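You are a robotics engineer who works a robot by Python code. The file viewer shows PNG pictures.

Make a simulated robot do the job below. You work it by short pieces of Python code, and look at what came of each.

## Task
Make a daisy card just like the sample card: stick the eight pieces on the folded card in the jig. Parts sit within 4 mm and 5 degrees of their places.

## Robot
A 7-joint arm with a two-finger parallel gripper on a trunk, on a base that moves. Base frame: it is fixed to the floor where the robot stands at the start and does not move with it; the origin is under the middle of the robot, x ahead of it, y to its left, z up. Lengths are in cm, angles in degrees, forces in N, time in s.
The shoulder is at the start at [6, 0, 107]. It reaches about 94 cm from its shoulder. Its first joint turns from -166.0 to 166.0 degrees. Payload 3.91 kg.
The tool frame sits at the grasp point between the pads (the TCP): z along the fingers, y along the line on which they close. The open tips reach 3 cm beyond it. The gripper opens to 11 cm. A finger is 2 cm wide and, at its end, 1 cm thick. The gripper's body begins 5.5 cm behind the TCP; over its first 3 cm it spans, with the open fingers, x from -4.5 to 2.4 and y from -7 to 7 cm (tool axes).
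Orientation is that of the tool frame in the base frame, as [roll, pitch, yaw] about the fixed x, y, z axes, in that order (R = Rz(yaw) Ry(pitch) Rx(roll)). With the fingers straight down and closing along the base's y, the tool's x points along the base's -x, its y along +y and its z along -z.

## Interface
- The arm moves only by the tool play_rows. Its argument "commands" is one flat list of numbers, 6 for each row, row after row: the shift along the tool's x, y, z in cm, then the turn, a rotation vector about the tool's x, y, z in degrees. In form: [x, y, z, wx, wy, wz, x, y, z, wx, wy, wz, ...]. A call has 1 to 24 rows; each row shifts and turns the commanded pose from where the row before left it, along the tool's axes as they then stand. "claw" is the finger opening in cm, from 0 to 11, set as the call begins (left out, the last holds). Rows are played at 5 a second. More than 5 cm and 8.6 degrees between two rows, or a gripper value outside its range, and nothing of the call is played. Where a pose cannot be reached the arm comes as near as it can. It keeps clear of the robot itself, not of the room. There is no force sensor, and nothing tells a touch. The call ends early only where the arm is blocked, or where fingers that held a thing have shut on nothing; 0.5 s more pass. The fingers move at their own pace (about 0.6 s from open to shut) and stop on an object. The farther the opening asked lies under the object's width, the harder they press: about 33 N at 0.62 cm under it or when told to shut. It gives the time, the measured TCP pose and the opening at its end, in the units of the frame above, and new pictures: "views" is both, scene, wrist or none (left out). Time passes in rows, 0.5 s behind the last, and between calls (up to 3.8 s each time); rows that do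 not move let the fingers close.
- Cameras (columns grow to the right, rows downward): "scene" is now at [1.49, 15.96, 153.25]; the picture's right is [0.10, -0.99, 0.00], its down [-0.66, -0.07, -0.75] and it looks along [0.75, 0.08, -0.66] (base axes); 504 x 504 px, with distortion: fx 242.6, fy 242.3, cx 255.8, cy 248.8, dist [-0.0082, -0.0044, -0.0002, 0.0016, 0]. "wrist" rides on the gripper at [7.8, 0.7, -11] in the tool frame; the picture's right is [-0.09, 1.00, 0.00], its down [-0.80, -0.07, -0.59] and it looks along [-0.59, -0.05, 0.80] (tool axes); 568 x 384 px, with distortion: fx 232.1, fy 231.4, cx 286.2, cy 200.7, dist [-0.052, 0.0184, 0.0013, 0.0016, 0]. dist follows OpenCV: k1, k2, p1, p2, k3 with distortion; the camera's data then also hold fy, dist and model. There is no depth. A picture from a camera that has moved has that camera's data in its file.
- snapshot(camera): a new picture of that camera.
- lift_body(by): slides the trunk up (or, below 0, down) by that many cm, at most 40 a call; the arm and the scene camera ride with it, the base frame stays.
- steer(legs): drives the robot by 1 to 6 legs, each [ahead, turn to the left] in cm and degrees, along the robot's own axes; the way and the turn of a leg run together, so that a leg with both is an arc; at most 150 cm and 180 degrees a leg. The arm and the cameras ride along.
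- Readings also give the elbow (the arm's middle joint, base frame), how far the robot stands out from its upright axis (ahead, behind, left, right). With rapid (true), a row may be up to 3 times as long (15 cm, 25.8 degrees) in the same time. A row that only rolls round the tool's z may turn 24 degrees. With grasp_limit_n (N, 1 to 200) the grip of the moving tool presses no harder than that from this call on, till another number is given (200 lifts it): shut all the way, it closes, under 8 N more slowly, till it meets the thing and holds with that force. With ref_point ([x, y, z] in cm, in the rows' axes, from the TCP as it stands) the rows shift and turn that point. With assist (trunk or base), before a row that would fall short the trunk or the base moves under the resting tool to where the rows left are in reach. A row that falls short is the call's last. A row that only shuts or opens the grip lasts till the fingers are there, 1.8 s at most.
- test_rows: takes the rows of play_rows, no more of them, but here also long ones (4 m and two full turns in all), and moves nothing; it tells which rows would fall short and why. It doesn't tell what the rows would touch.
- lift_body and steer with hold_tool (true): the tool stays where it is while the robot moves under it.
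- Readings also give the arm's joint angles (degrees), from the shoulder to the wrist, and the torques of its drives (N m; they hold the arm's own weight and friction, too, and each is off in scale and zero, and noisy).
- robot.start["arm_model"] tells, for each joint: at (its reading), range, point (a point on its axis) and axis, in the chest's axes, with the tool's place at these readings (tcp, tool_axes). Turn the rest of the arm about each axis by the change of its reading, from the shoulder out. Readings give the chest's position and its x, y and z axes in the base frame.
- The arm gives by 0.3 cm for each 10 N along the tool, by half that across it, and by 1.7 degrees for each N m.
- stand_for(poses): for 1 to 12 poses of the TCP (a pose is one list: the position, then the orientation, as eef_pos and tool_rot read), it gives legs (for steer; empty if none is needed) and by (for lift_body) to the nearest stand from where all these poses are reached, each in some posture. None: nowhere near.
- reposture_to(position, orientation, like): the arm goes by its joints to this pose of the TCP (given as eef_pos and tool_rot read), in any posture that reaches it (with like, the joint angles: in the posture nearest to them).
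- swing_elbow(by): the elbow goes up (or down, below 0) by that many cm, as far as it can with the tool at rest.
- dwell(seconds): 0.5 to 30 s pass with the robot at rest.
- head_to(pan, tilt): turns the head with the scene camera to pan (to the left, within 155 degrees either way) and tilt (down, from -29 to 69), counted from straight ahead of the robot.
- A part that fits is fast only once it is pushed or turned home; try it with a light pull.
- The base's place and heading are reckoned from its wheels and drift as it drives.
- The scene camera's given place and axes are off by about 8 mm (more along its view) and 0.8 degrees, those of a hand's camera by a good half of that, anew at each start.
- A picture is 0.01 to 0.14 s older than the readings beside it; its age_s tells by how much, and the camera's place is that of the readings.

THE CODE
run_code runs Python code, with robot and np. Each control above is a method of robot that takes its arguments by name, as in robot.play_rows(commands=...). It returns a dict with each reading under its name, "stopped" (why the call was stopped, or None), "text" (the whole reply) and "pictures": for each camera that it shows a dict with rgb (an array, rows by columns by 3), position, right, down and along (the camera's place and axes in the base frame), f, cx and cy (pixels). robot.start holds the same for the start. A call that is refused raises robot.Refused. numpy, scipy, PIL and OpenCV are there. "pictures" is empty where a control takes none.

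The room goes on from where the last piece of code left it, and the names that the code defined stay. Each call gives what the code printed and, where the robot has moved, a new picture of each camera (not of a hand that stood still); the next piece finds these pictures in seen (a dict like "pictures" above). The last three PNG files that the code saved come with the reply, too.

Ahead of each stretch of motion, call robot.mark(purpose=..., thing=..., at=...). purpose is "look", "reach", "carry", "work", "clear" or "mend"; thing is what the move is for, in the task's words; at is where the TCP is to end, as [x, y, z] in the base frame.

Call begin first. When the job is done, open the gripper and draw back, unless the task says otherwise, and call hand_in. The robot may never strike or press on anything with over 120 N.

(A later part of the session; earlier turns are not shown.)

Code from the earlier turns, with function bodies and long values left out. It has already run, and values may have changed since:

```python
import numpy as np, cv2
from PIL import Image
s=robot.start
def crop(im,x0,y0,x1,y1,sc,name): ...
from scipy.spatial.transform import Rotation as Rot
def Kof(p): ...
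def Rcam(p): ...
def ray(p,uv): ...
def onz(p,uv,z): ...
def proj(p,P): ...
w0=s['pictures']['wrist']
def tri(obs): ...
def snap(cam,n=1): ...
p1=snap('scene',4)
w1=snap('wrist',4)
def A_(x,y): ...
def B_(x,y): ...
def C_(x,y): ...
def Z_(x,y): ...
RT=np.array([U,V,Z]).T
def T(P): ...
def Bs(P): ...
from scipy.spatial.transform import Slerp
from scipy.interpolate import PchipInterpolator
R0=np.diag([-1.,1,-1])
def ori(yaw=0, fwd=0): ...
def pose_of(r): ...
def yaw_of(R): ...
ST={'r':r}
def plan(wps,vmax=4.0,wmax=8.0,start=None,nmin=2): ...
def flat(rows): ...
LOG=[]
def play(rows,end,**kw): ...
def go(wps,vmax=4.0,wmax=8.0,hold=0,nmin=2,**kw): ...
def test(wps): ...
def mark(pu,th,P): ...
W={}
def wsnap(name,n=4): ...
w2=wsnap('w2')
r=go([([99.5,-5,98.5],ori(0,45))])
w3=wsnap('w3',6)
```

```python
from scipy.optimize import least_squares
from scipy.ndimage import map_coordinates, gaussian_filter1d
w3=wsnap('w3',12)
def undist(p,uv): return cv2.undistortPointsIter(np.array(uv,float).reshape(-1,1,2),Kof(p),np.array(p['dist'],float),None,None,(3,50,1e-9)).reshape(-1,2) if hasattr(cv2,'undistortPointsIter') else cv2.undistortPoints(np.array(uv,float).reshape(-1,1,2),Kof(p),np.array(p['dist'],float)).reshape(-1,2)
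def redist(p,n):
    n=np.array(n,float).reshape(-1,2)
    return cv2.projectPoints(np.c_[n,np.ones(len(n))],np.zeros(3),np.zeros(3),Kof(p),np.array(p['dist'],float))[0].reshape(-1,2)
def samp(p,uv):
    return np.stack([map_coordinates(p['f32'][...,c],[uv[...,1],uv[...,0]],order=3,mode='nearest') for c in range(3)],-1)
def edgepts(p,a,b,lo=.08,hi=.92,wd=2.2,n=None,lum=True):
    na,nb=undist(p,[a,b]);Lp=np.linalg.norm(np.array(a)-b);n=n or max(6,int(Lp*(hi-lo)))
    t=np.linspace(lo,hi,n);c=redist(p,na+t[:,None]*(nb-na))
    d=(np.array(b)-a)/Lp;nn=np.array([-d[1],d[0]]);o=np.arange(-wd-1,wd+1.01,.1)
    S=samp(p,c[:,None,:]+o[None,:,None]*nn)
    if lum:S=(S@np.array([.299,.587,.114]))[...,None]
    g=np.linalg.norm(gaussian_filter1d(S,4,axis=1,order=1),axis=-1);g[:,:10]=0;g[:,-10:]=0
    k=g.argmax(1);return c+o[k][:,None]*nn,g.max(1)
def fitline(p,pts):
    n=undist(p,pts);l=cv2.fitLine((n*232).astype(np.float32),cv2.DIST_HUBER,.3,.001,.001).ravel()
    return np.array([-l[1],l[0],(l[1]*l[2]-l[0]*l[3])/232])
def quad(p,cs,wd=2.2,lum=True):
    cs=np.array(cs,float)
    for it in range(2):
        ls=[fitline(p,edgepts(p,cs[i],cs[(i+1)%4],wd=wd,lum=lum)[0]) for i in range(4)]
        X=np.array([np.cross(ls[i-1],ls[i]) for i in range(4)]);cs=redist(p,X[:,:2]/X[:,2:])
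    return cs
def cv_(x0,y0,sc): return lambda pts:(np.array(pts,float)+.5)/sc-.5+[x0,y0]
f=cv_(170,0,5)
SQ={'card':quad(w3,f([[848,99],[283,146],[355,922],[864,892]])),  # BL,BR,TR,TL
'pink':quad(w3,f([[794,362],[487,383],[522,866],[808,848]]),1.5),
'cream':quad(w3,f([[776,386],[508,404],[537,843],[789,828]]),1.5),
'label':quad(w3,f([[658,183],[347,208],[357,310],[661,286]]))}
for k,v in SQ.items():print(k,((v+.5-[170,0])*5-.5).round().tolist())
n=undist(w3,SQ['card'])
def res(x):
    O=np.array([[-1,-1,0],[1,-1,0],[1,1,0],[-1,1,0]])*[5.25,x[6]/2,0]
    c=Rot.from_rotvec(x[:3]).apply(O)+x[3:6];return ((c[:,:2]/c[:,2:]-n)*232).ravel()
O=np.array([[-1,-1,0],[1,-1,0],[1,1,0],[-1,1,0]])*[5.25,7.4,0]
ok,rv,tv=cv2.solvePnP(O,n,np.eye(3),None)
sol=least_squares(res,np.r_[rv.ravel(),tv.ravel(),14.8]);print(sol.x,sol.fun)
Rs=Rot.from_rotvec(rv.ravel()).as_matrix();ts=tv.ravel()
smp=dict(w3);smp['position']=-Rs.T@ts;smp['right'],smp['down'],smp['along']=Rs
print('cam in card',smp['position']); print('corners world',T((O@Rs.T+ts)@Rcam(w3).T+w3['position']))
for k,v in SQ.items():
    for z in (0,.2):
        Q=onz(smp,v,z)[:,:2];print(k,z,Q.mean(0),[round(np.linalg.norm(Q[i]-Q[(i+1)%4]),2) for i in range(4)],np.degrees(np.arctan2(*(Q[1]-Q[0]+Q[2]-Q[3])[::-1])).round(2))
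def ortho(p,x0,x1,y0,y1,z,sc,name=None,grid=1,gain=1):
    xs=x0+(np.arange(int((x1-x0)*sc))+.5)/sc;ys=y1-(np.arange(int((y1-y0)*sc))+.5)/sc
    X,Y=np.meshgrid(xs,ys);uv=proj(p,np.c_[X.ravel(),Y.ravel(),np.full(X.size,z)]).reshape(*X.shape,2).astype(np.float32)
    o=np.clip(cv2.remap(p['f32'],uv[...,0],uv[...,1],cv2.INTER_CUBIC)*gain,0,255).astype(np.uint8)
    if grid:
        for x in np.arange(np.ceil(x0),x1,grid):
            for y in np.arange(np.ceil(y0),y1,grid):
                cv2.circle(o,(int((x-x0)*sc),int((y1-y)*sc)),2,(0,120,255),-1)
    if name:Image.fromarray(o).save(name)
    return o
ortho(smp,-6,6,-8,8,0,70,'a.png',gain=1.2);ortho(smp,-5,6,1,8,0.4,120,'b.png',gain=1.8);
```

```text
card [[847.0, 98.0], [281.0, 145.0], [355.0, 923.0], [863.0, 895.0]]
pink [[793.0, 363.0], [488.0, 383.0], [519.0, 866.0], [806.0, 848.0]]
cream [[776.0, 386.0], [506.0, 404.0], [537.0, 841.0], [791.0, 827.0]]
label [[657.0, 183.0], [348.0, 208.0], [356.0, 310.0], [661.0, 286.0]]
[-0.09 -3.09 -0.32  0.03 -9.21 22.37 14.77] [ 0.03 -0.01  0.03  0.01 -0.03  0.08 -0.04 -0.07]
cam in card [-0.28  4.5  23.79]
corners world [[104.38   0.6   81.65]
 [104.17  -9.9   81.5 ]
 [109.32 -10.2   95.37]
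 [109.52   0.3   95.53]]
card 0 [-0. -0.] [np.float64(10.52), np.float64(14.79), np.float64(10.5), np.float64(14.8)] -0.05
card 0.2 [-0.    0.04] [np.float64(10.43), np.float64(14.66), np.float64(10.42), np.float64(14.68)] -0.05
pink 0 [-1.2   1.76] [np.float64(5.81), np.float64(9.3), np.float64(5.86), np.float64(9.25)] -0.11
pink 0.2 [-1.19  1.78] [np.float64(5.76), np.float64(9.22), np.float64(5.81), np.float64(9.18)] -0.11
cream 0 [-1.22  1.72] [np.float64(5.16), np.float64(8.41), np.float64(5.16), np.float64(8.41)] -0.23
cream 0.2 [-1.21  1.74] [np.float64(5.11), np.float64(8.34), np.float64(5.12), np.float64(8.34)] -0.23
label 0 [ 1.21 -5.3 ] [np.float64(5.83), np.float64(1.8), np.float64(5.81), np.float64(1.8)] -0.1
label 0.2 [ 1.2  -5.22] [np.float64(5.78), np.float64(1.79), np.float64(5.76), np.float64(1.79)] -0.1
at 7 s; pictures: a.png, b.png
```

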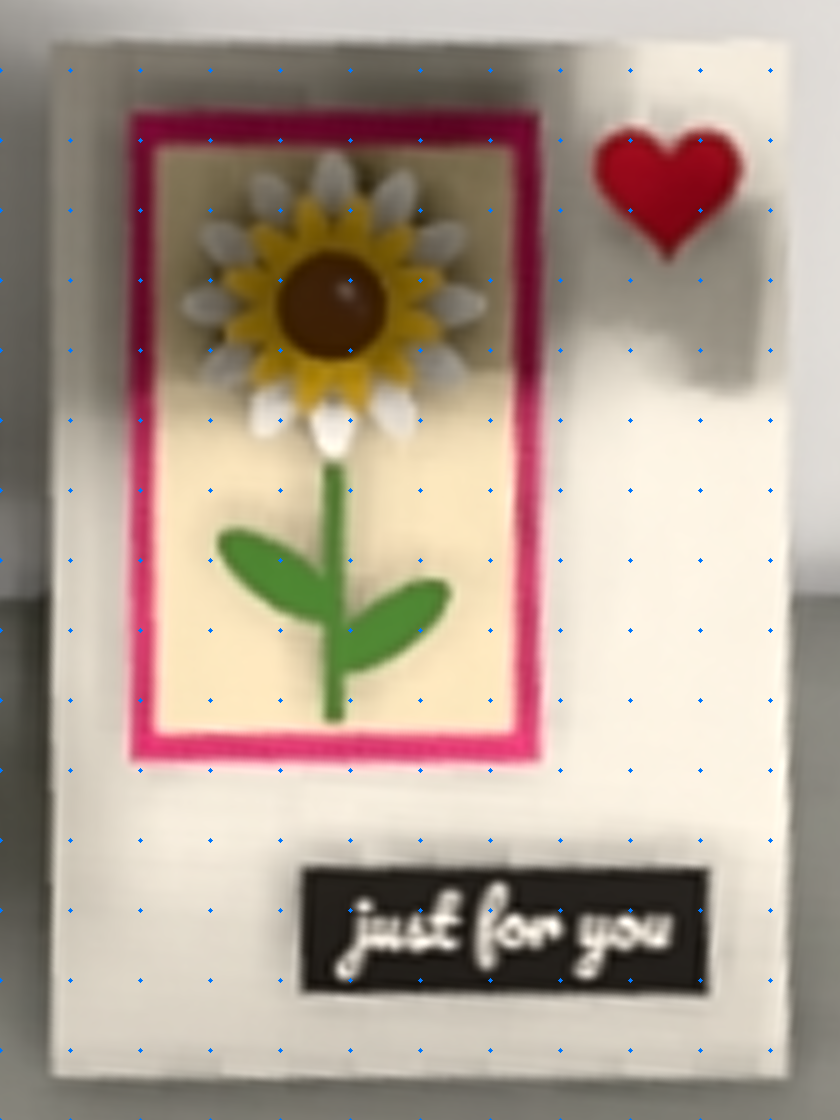

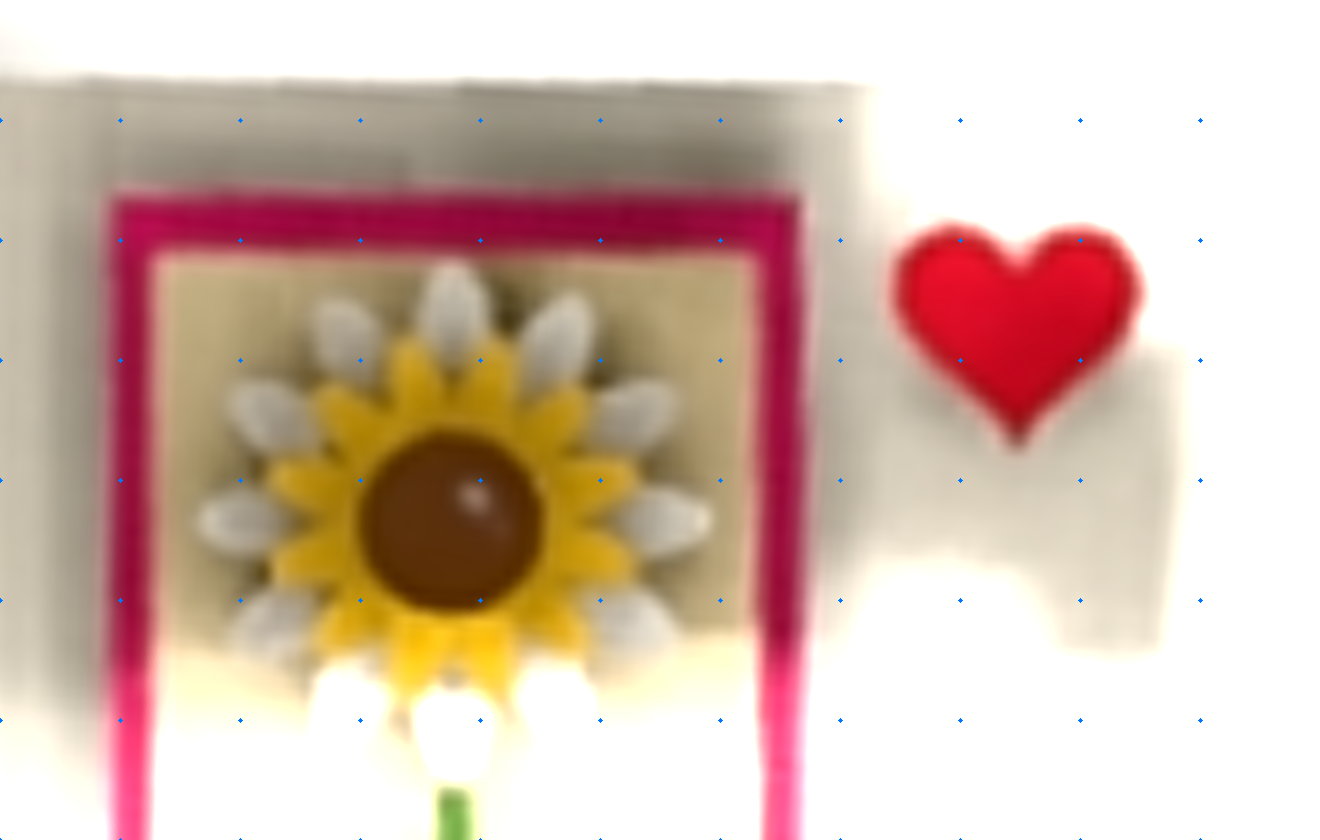

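```python
def tool_cam(p):
    P=np.array(p['r']['eef_pos']);Rm=Rot.from_euler('xyz',p['r']['tool_rot'],degrees=True).as_matrix()
    return Rm.T@(p['position']-P),Rm.T@Rcam(p)
np.set_printoptions(precision=3)
for k,p in W.items():
    t_,R_=tool_cam(p);print(k,t_,Rot.from_matrix(R_).as_rotvec(degrees=True))
t_,R_=tool_cam(w2)
tc=dict(w3);tc['position']=t_;tc['right'],tc['down'],tc['along']=R_.T
def drawpts(p,x0,y0,x1,y1,sc,polys,name=None,gain=1,gamma=1):
    c=cv2.resize(p['f32'][y0:y1,x0:x1],None,fx=sc,fy=sc,interpolation=cv2.INTER_CUBIC)
    c=(np.clip(c*gain/255,0,1)**gamma*255).astype(np.uint8)
    for pl in polys:
        q=((np.array(pl)-[x0,y0]+.5)*sc-.5)
        if len(q)==1: cv2.circle(c,tuple(int(round(v)) for v in q[0]),3,(255,0,0),1)
        else: cv2.polylines(c,[np.round(q*16).astype(np.int32)],False,(0,255,0),1,cv2.LINE_AA,4)
    if name:Image.fromarray(c).save(name)
    return c
pl=[proj(tc,[[1,s_*5.5,-2],[1,s_*5.5,3],[-1,s_*5.5,3],[-1,s_*5.5,-2]]) for s_ in(-1,1)]
a1=drawpts(w3,160,140,230,230,10,pl,gamma=.6);a2=drawpts(w3,355,135,425,225,10,pl,gamma=.6)
Image.fromarray(np.hstack([a1,a2])).save('a.png')
a1=drawpts(w2,160,140,230,230,10,[],gamma=.8);a2=drawpts(w2,355,135,425,225,10,[],gamma=.8)
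Image.fromarray(np.hstack([a1,a2])).save('b.png')
f=cv_(90,0,4)
OBS={}
# order: NL, NR, FR, FL
OBS['w2']={'card':quad(w2,f([[1523,1],[1085,31],[1030,577],[1342,563]])),
'pink':quad(w2,f([[835,116],[612,132],[661,480],[846,468]]),lum=False),
'cream':quad(w2,f([[519,166],[336,184],[425,480],[579,470]]))}
f=cv_(220,115,5)
OBS['w1']={'pink':quad(w1,f([[616,178],[463,184],[465,384],[600,376]]),1.5,lum=False),
'cream':quad(w1,f([[397,200],[268,206],[287,380],[403,376]]),1.5)}
for k in('pink','cream'):
    for i in range(4):
        X,e=tri([(w1,OBS['w1'][k][i]),(w2,OBS['w2'][k][i])]);print(k,T(X),e)
for i,c in enumerate([(1064,119),(779,131),(728,445)]):
    X,e=tri([(w1,C_(*c)),(w2,OBS['w2']['card'][i])]);print('card',T(X),e)
```

```text
w1 [  7.749   0.639 -11.066] [-27.624 -30.242  91.408]
w2 [  7.409   0.712 -11.099] [-27.466 -30.01   91.471]
w3 [  7.692   0.675 -11.052] [-27.62  -30.097  91.482]
pink [ 61.936 -19.017  82.685] [0.11, 0.11]
pink [ 61.793 -24.892  82.617] [0.07, 0.07]
pink [ 70.946 -25.03   82.85 ] [0.12, 0.12]
pink [ 71.063 -19.302  83.016] [0.06, 0.06]
cream [ 62.268 -27.48   82.498] [0.07, 0.07]
cream [ 62.178 -32.531  82.401] [0.06, 0.06]
cream [ 70.359 -32.652  82.604] [0.02, 0.02]
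cream [ 70.491 -27.659  82.603] [0.04, 0.04]
card [61.022 -1.857 82.136] [0.15, 0.15]
card [ 60.779 -12.653  82.02 ] [0.07, 0.07]
card [ 75.35  -13.207  82.856] [0.05, 0.05]
at 7 s; pictures: a.png, b.png
```

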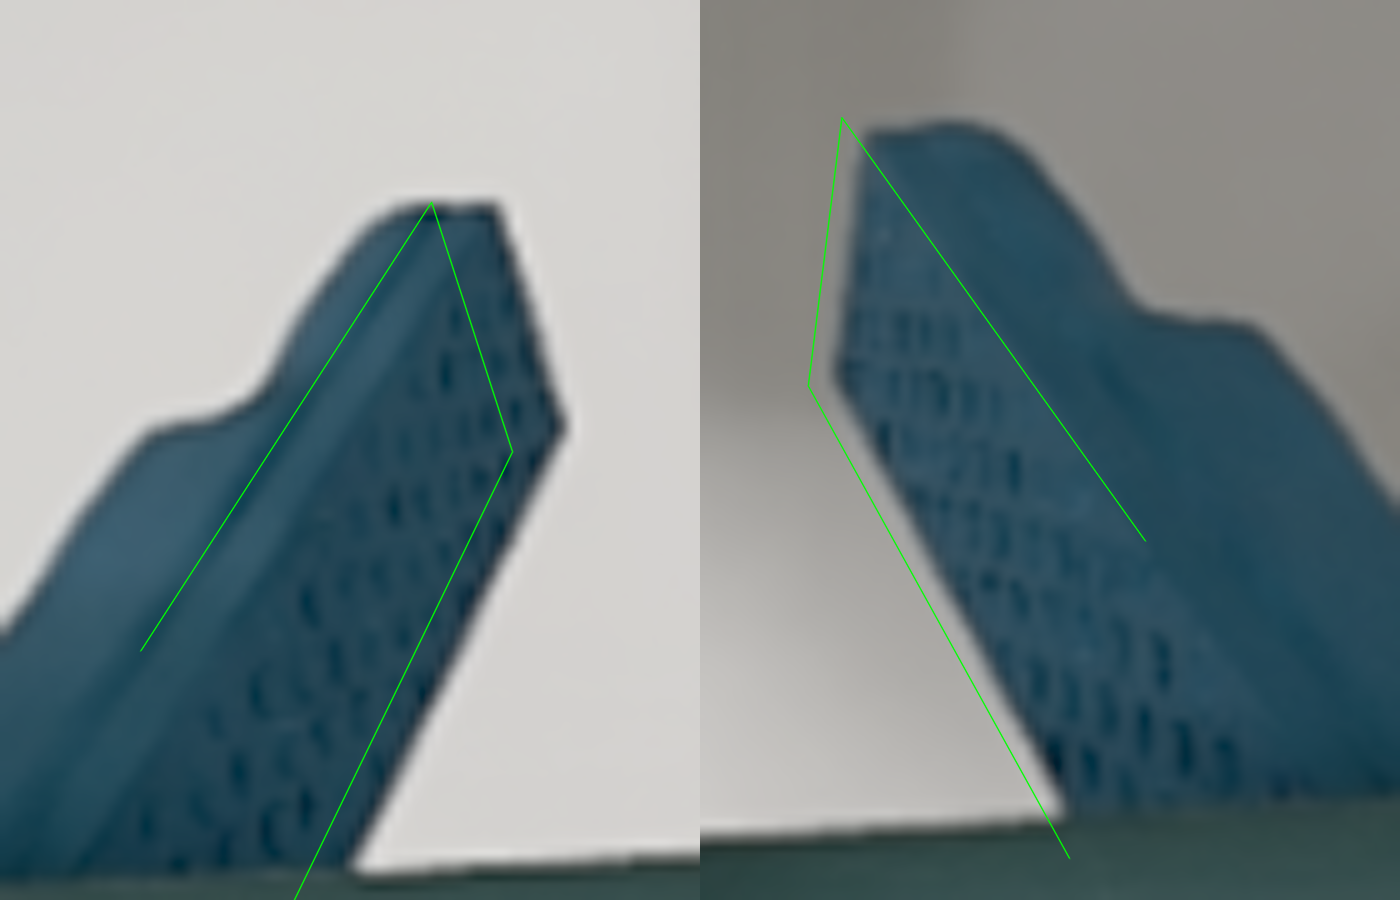

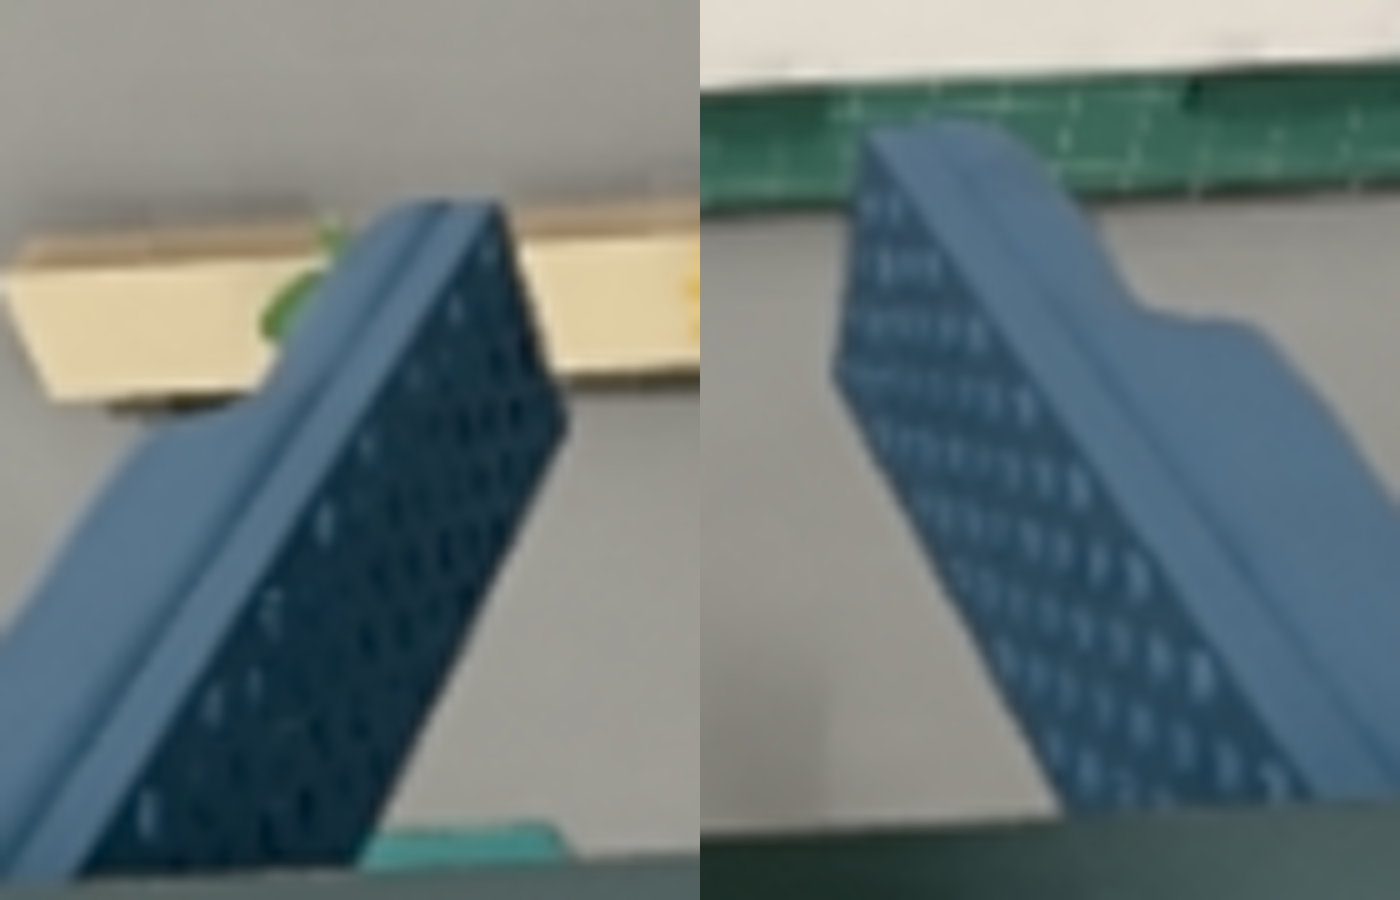

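```python
w0['r']=s
tm,Rm0=tool_cam(w0);Rm0=Rot.from_matrix(Rm0).as_matrix();print(tm,Rot.from_matrix(Rm0).as_rotvec(degrees=True))
def toolpose(p):  # table frame, from the camera pose given with a picture
    Rc=Rot.from_matrix(RT.T@Rcam(p)).as_matrix();Rt=Rc@Rm0.T
    return T(p['position'])-Rt@tm,Rt
for k,p in W.items():
    P,Rt=toolpose(p);print(k,P,P-p['cmd'][0],Rot.from_matrix(Rt@p['cmd'][1].T).as_rotvec(degrees=True))
CAL={'m':np.zeros(6)}
def camat(P,Rt,p=None,m=None):
    m=CAL['m'] if m is None else m
    c=dict(p if p is not None else w3)
    Rc=Rt@Rot.from_rotvec(m[3:],degrees=True).as_matrix()@Rm0
    c['position']=np.array(P)+Rt@(tm+m[:3]);c['right'],c['down'],c['along']=Rc.T;return c
def rect(cx,cy,lu,lv,ang,z):
    c,s_=np.cos(np.radians(ang)),np.sin(np.radians(ang))
    q=np.array([[-1,1],[-1,-1],[1,-1],[1,1]])*[lu/2,lv/2]
    return np.c_[q@np.array([[c,s_],[-s_,c]])+[cx,cy],np.full(4,z)]
geo=[rect(68,-7.7,14.8,10.5,-1,82),rect(66.4,-22,9.2,5.8,-1,82.7),rect(66.3,-30,8.3,5.1,-1,82.7),rect(66.3,-37,5.8,1.8,0,82.7),rect(78,-36,4,3,0,82.7),rect(69,9,1.5,11,0,82.7)]
def preview(poses):
    o=[]
    for P,Rt in poses:
        c=camat(P,Rt);o.append(drawpts(w3,0,0,568,260,1,[proj(c,np.r_[g,g[:1]]) for g in geo]))
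    Image.fromarray(np.vstack([np.hstack(o[i:i+2]) for i in range(0,len(o),2)])).save('a.png')
preview([([76,-13,96],ori(50,5)),([74,-15,96],ori(60,10)),([66.4,-22,92],ori(89)),([66.4,-22,89],ori(89))])
```

```text
[  7.839   0.824 -11.01 ] [-27.491 -30.056  91.609]
w1 [ 50.269 -28.936 113.427] [ 0.132 -0.183  0.087] [-0.091 -0.211  0.143]
w2 [ 69.29  -21.092 101.278] [ 0.29  -0.092  0.278] [-0.239 -0.064  0.128]
w3 [99.444 -5.135 98.771] [-0.056 -0.135  0.271] [-0.003 -0.017 -0.037]
at 7 s; pictures: a.png
```

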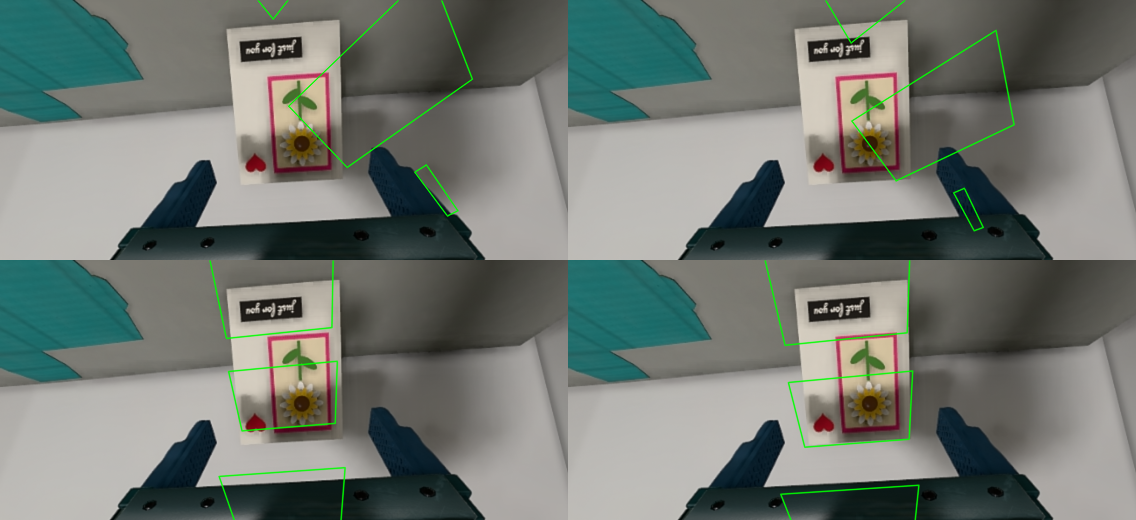

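```python
preview([([71,-18.5,98],ori(70,4)),([70,-19,99],ori(75,3)),([69,-19,100],ori(80,2)),([69,-17,98],ori(80,2))])
for i in range(3):
    q=robot.snapshot(camera='wrist')['pictures']['wrist'];print(q['position'],q['along'],q['age_s'])
print(seen['wrist']['position'])
```

```text
[ 82.99  23.39 101.01] [ 0.953  0.264 -0.152] 0.023
[ 82.99  23.39 101.01] [ 0.953  0.264 -0.152] 0.023
[ 82.99  23.39 101.01] [ 0.953  0.264 -0.152] 0.023
[ 82.99  23.39 101.01]
at 7 s; pictures: a.png
```

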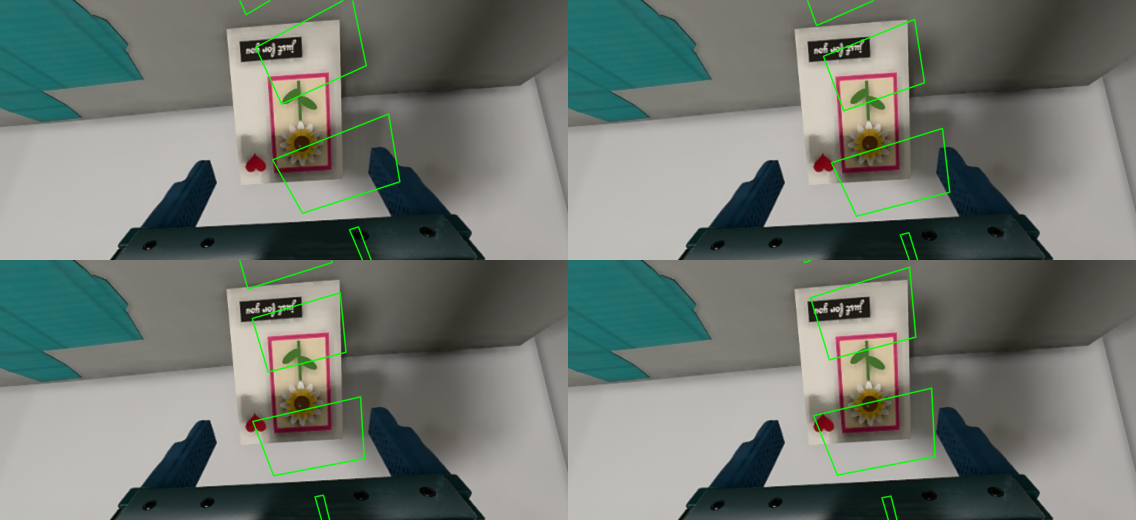

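```python
mark("reach","the pink mat piece",[69,-17.5,97.5])
r=go([([69,-17.5,97.5],ori(80,2))],views='wrist')
q=r['pictures']['wrist'];w4=wsnap('w4');print(q['position'],w4['position'],q['along'],w4['along'])
def shift(a,b):
    g=lambda x:cv2.cvtColor(x[:140].astype(np.float32),cv2.COLOR_RGB2GRAY)
    return np.round(cv2.phaseCorrelate(g(a),g(b),cv2.createHanningWindow((568,140),cv2.CV_32F))[0],2)
print(shift(q['rgb'],w4['rgb']))
P,Rt=toolpose(w4);print(P-ST['cmd'][0],Rot.from_matrix(Rt@ST['cmd'][1].T).as_rotvec(degrees=True))
crop(w4['rgb'],90,0,490,230,4,'a.png')
```

```text
t 10.4 rows 13 stop None P [ 68.913 -17.42   97.43 ] err [-0.087  0.08  -0.07 ] rot [-0.1 -1.9 79.9] rerr [-0.116 -0.081 -0.103] open 11.0
   q [36.8, 19.7, 23.1, 120.7, -8.7, 41.3, -88.2] tau [-0.15, -11.43, 0.73, -5.67, 0.06, 0.11, 0.06] chest [23.95, 1.74, 107.02]
[ 71.49  -2.5  108.25] [ 71.49  -2.5  108.25] [-0.038  0.62  -0.784] [-0.038  0.62  -0.784]
[0.   0.01]
[0.232 0.284 0.032] [ 0.018 -0.224  0.045]
at 10 s; pictures: scene, wrist, a.png
```

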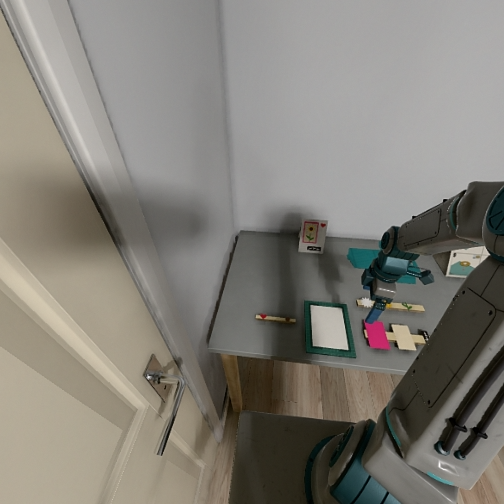

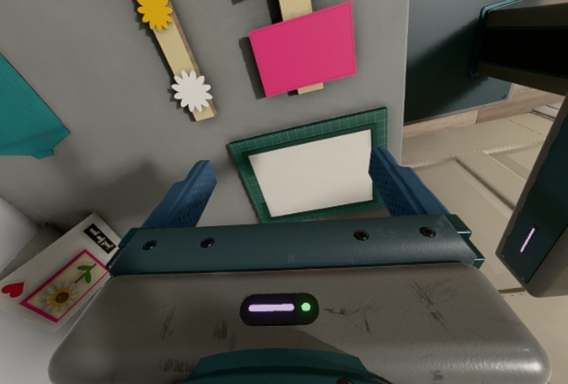

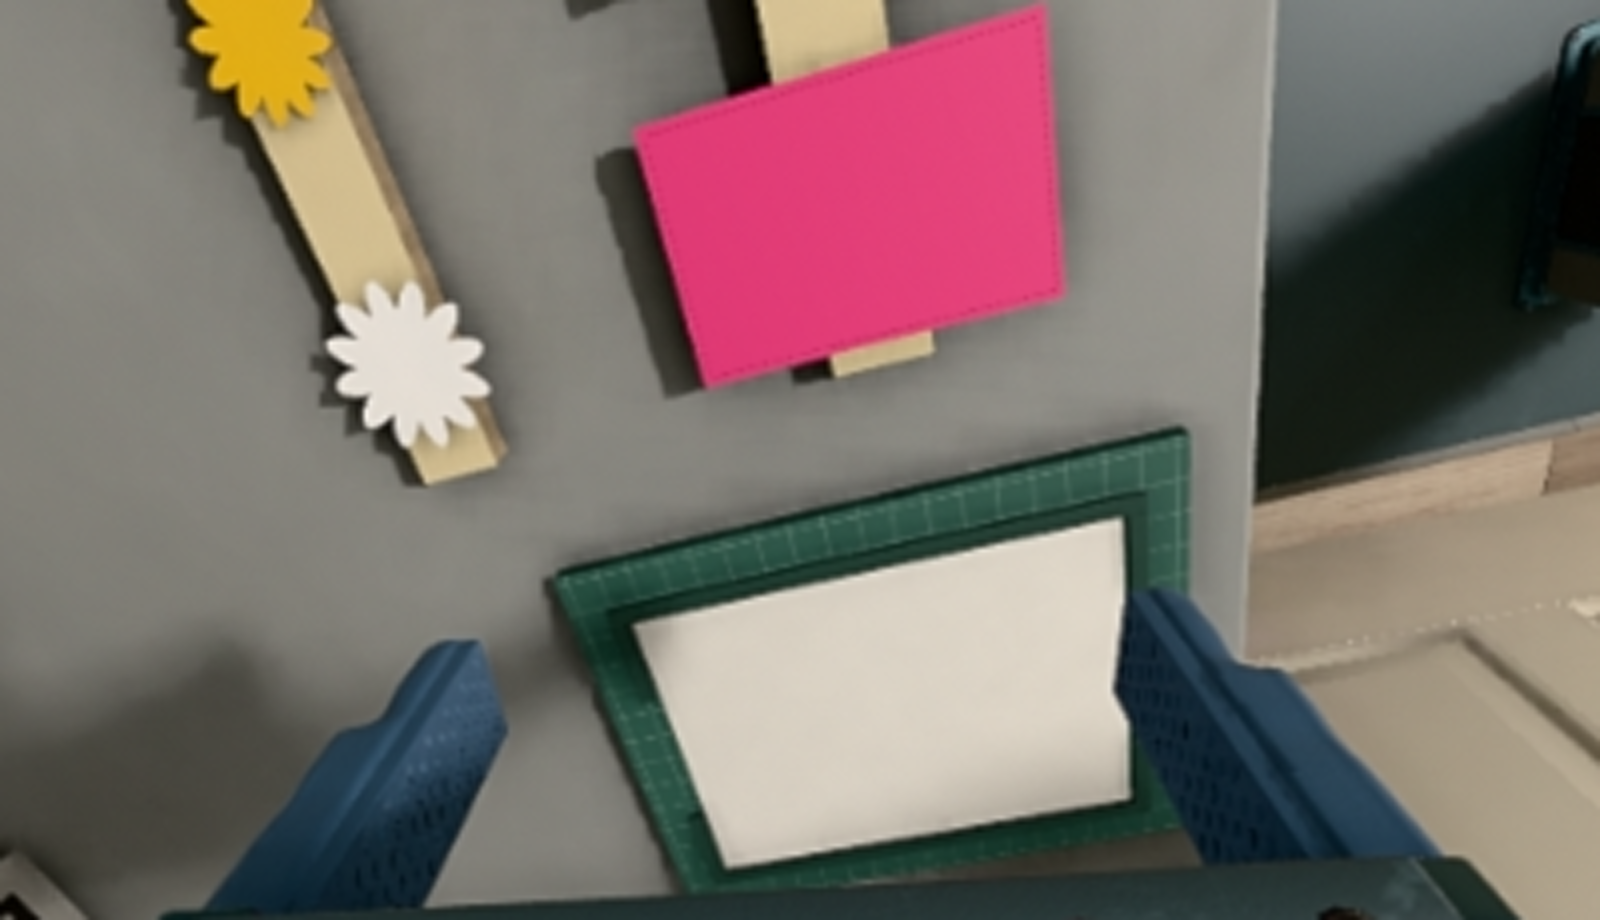

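```python
# nominal mount: mean over all pictures
ms=[tool_cam(p) for p in [w0]+list(W.values())]
tm=np.array([7.78,.7,-11.02]);Rm0=Rot.from_matrix(np.array([m[1] for m in ms])).mean().as_matrix()
def prior_pose(p):
    Pa,Ra=pose_of(p['r']);Pb,Rb=toolpose(p);Pc,Rc=p['cmd']
    offP=np.mean([pose_of(r)[0]-e[0] for r,e in LOG if not r.get('contact')]+[np.zeros(3)],0)
    w=np.array([.4,.15,.45]) if not p['r'].get('contact') else np.array([.7,.3,0])
    return w[0]*Pa+w[1]*Pb+w[2]*(Pc+offP),Rot.from_matrix(np.array([Ra,Rb,Rc])).mean(w).as_matrix()
DI=np.array(w3['dist']);KK=Kof(w3)
def fproj(c,P):
    X=(np.array(P).reshape(-1,3)-c['position'])@Rcam(c);x=X[:,0]/X[:,2];y=X[:,1]/X[:,2];r2=x*x+y*y
    k=1+DI[0]*r2+DI[1]*r2*r2
    return np.c_[(x*k+2*DI[2]*x*y+DI[3]*(r2+2*x*x))*KK[0,0]+KK[0,2],(y*k+DI[2]*(r2+2*y*y)+2*DI[3]*x*y)*KK[1,1]+KK[1,2]]
def gmask(op):
    m=np.zeros((384,568),np.uint8);c=camat(np.zeros(3),np.eye(3))
    cv2.fillPoly(m,[np.array([[128,226],[470,208],[490,262],[555,384],[45,384],[100,270]])],1)
    for sg in(-1,1):
        for (zz0,zz1,th) in((3,0,1.05),(.9,-6,2.1)):
            pts=[[x,sg*(op/2+y),z] for x in(-1,1) for y in(0,th) for z in(zz0,zz1)]
            cv2.fillConvexPoly(m,cv2.convexHull(fproj(c,pts).astype(np.int32)),1)
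    m[:1]=1;m[:,:1]=1;m[:,-1:]=1
    return cv2.dilate(m,np.ones((9,9),np.uint8))>0
def search(p,uv,nn,wd,lum=False):
    o=np.arange(-wd-1,wd+1.01,.1);S=samp(p,uv[:,None,:]+o[None,:,None]*nn[:,None,:])
    Y=S@np.array([.299,.587,.114]);cw=0 if lum else .35
    S=np.stack([Y,cw*(S[...,0]-Y),cw*(S[...,2]-Y)],-1)
    g=np.linalg.norm(gaussian_filter1d(S,4,axis=1,order=1),axis=-1)*10;g[:,:10]=0;g[:,-10:]=0
    k=g.argmax(1);ok=(k>10)&(k<len(o)-11)&(g.max(1)>6)
    return uv+o[k][:,None]*nn,ok
f=cv_(90,0,4)
OBS['w4']={'pink':quad(w4,f([[1065,295],[1046,4],[634,131],[706,388]]),lum=False),'card':quad(w4,f([[1131,799],[1123,516],[633,626],[728,868]]))}
OBS['w4']['card'][:2]=f([[1131,799],[1123,516]])
OBS['w1']['card']=np.array([C_(1064,119),C_(779,131),C_(728,445),[np.nan,np.nan]])
# finger silhouette edges in w3 (clean background)
fl=cv_(160,140,10);fr_=cv_(355-70,135,10)
FE=[(-1,'tip',edgepts(w3,*fl([[499,203],[568,425]]),.2,.8)[0]),(-1,'far',edgepts(w3,*fl([[568,425],[350,868]]),.1,.9)[0]),
    (1,'tip',edgepts(w3,*fr_([[866,133],[835,378]]),.2,.8)[0]),(1,'far',edgepts(w3,*fr_([[835,378],[1066,815]]),.1,.9)[0]),
    (-1,'near',edgepts(w2,*fl([[497,205],[78,872]]),.1,.9,1.2)[0]),(1,'near',edgepts(w2,*fr_([[868,135],[1320,800]]),.1,.9,1.2)[0])]
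def linedist(c,A,B,uv):
    n=undist(c,uv);X=(np.array([A,B])-c['position'])@Rcam(c);l=np.cross(X[0],X[1]);l/=np.hypot(l[0],l[1])
    return (n@l[:2]+l[2])*232
def fingres(m,hw,tz,ho):
    c=camat(np.zeros(3),np.eye(3),m=m);o=[]
    for sg,k,uv in FE:
        y=sg*ho
        A,B={'tip':([hw,y,tz],[-hw,y,tz]),'far':([-hw,y,tz],[-hw,y,0]),'near':([hw,y,tz],[hw,y,0])}[k]
        o.append(linedist(c,A,B,uv)/.2*np.sqrt(2/len(uv)))
    return np.concatenate(o)
names=['w1','w2','w4']
def res(x):
    m=x[:6];o=[m[:3]/.4,m[3:]/.5,fingres(m,*x[6:9]),(x[6:9]-[1,3,5.5])/[.1,.04,.03]]
    G={'card':rect(*x[9:15]),'pink':rect(*x[15:21]),'cream':rect(*x[21:27])}
    for i,k in enumerate(names):
        d=x[27+6*i:33+6*i];P,Rt=PP[k];c=camat(P+d[:3],Rot.from_rotvec(d[3:],degrees=True).as_matrix()@Rt,m=m)
        o+= [d[:3]/.06,d[3:]/.12]
        for ob,uv in OBS[k].items(): o.append(np.nan_to_num(fproj(c,G[ob])-uv).ravel()/.35)
    return np.concatenate(o)
PP={k:prior_pose(W[k]) for k in names}
x0=np.r_[np.zeros(6),1,3,5.5,68,-7.7,14.8,10.5,-1,82,66.4,-22,9.2,5.8,-1,82.7,66.3,-30,8.3,5.1,-1,82.7,np.zeros(18)]
so=least_squares(res,x0);sd=np.sqrt(np.diag(np.linalg.inv(so.jac.T@so.jac)))
print(so.cost)
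for a_,b_ in[(0,6),(6,9),(9,15),(15,21),(21,27),(27,33),(33,39),(39,45)]:print(so.x[a_:b_],sd[a_:b_])
CAL['m']=so.x[:6]
```

```text
13.184706908912084
[-0.175 -0.022 -0.498  0.932  0.168 -0.088] [0.048 0.043 0.08  0.091 0.132 0.143]
[0.952 3.004 5.506] [0.008 0.04  0.026]
[68.074 -8.121 14.897 10.615 -1.184 82.626] [0.073 0.095 0.083 0.063 0.183 0.181]
[ 66.278 -22.597   9.259   5.831  -1.183  83.148] [0.061 0.052 0.055 0.039 0.197 0.17 ]
[ 66.143 -30.612   8.242   5.031  -1.112  83.04 ] [0.077 0.069 0.054 0.044 0.263 0.177]
[ 0.013  0.007 -0.013 -0.011 -0.005 -0.006] [0.057 0.055 0.056 0.102 0.102 0.1  ]
[-0.045 -0.     0.078  0.068  0.052  0.066] [0.047 0.048 0.048 0.104 0.107 0.09 ]
[ 0.032 -0.007 -0.065 -0.028 -0.056 -0.05 ] [0.052 0.05  0.049 0.111 0.112 0.097]
at 10 s; pictures: none, as the robot has not moved
```

```python
OFF=np.mean([pose_of(r)[0]-e[0] for r,e in LOG]+[np.zeros(3)],0);print(OFF)
Pg=np.array([66.28,-22.6,88.2])
mark("reach","the pink mat piece",Pg)
r=go([(Pg-OFF,ori(88.8))],vmax=3)
w5=wsnap('w5')
crop(w5['rgb'],90,0,490,230,4,'a.png')
```

```text
[-0.088  0.02   0.053]
t 11.9 rows 6 stop None P [ 66.331 -22.428  88.08 ] err [-0.037  0.192 -0.068] rot [-0.2  0.1 89.1] rerr [-0.104 -0.198  0.3  ] open 11.0
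   q [39.0, 30.2, 17.4, 125.1, -19.4, 26.8, -95.2] tau [-0.07, -13.52, 0.63, -3.8, -0.01, -0.01, 0.06] chest [23.96, 1.76, 107.03]
at 12 s; pictures: scene, wrist, a.png
```

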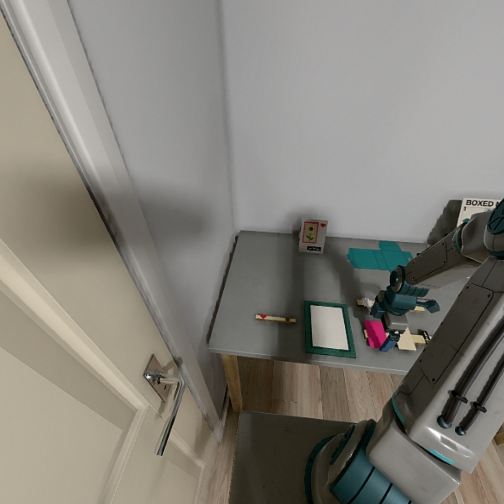

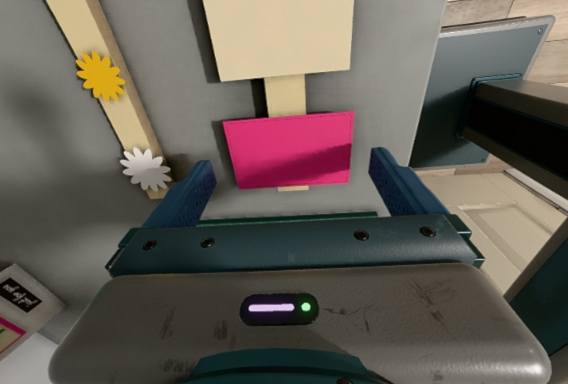

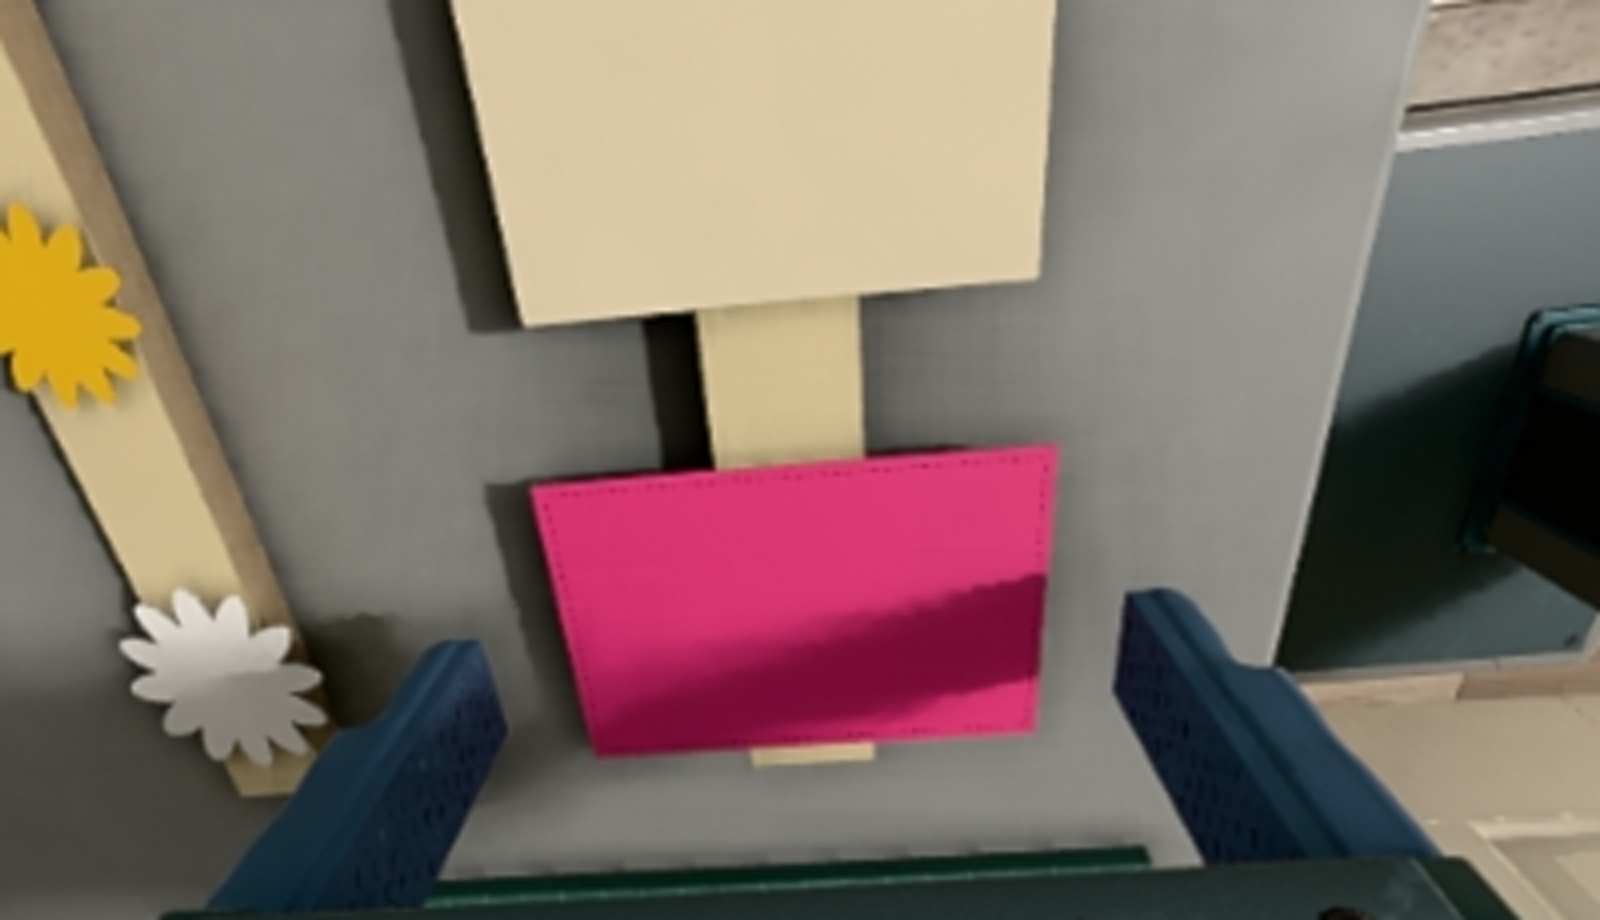

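```python
f=cv_(90,0,4)
OBS['w5']={'pink':quad(w5,f([[1036,731],[1059,444],[530,485],[597,757]]),lum=False)}
qq=quad(w5,f([[1039,278],[1057,12],[453,12],[525,326]]));qq[1:3]=np.nan;OBS['w5']['cream']=qq;print((qq+.5-[90,0])*4-.5)
names=['w1','w2','w4','w5'];PP={k:prior_pose(W[k]) for k in names}
so=least_squares(res,np.r_[so.x,np.zeros(6)]);sd=np.sqrt(np.diag(np.linalg.inv(so.jac.T@so.jac)))
print(so.cost)
for a_,b_ in[(0,6),(6,9),(9,15),(15,21),(21,27),(27,33),(33,39),(39,45),(45,51)]:print(so.x[a_:b_],sd[a_:b_])
CAL['m']=so.x[:6]
CAM={}
for i,k in enumerate(names):
    d=so.x[27+6*i:33+6*i];P,Rt=PP[k];CAM[k]=camat(P+d[:3],Rot.from_rotvec(d[3:],degrees=True).as_matrix()@Rt,W[k])
a1=drawpts(w5,70,45,135,110,10,[]);a2=drawpts(w5,113,138,178,203,10,[]);a3=drawpts(w5,215,65,345,135,10,[])
Image.fromarray(np.vstack([np.hstack([a1,a2]),a3])).save('a.png')
Image.fromarray(np.hstack([ortho(CAM[k],73,82,-40,-18,83.1,50) for k in names])).save('b.png')
```

```text
[[1038.335  278.568]
 [     nan      nan]
 [     nan      nan]
 [ 521.784  326.927]]
15.346176282661931
[-0.157 -0.026 -0.494  0.922  0.091 -0.099] [0.046 0.041 0.077 0.087 0.118 0.141]
[0.953 3.004 5.508] [0.008 0.04  0.025]
[68.079 -8.127 14.858 10.588 -1.183 82.73 ] [0.06  0.084 0.07  0.055 0.177 0.147]
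[ 66.285 -22.564   9.226   5.809  -1.232  83.258] [0.044 0.045 0.041 0.029 0.174 0.118]
[ 66.134 -30.537   8.225   5.008  -1.091  83.215] [0.054 0.052 0.045 0.04  0.206 0.127]
[ 0.031  0.023 -0.024 -0.001 -0.023  0.007] [0.055 0.054 0.055 0.101 0.099 0.097]
[-0.047  0.006  0.108  0.067  0.065  0.045] [0.044 0.046 0.044 0.102 0.105 0.081]
[ 0.032  0.002 -0.048 -0.023 -0.055 -0.073] [0.043 0.043 0.045 0.109 0.108 0.092]
[-0.017 -0.031 -0.036  0.011 -0.     0.039] [0.042 0.043 0.05  0.117 0.116 0.096]
at 12 s; pictures: a.png, b.png
```

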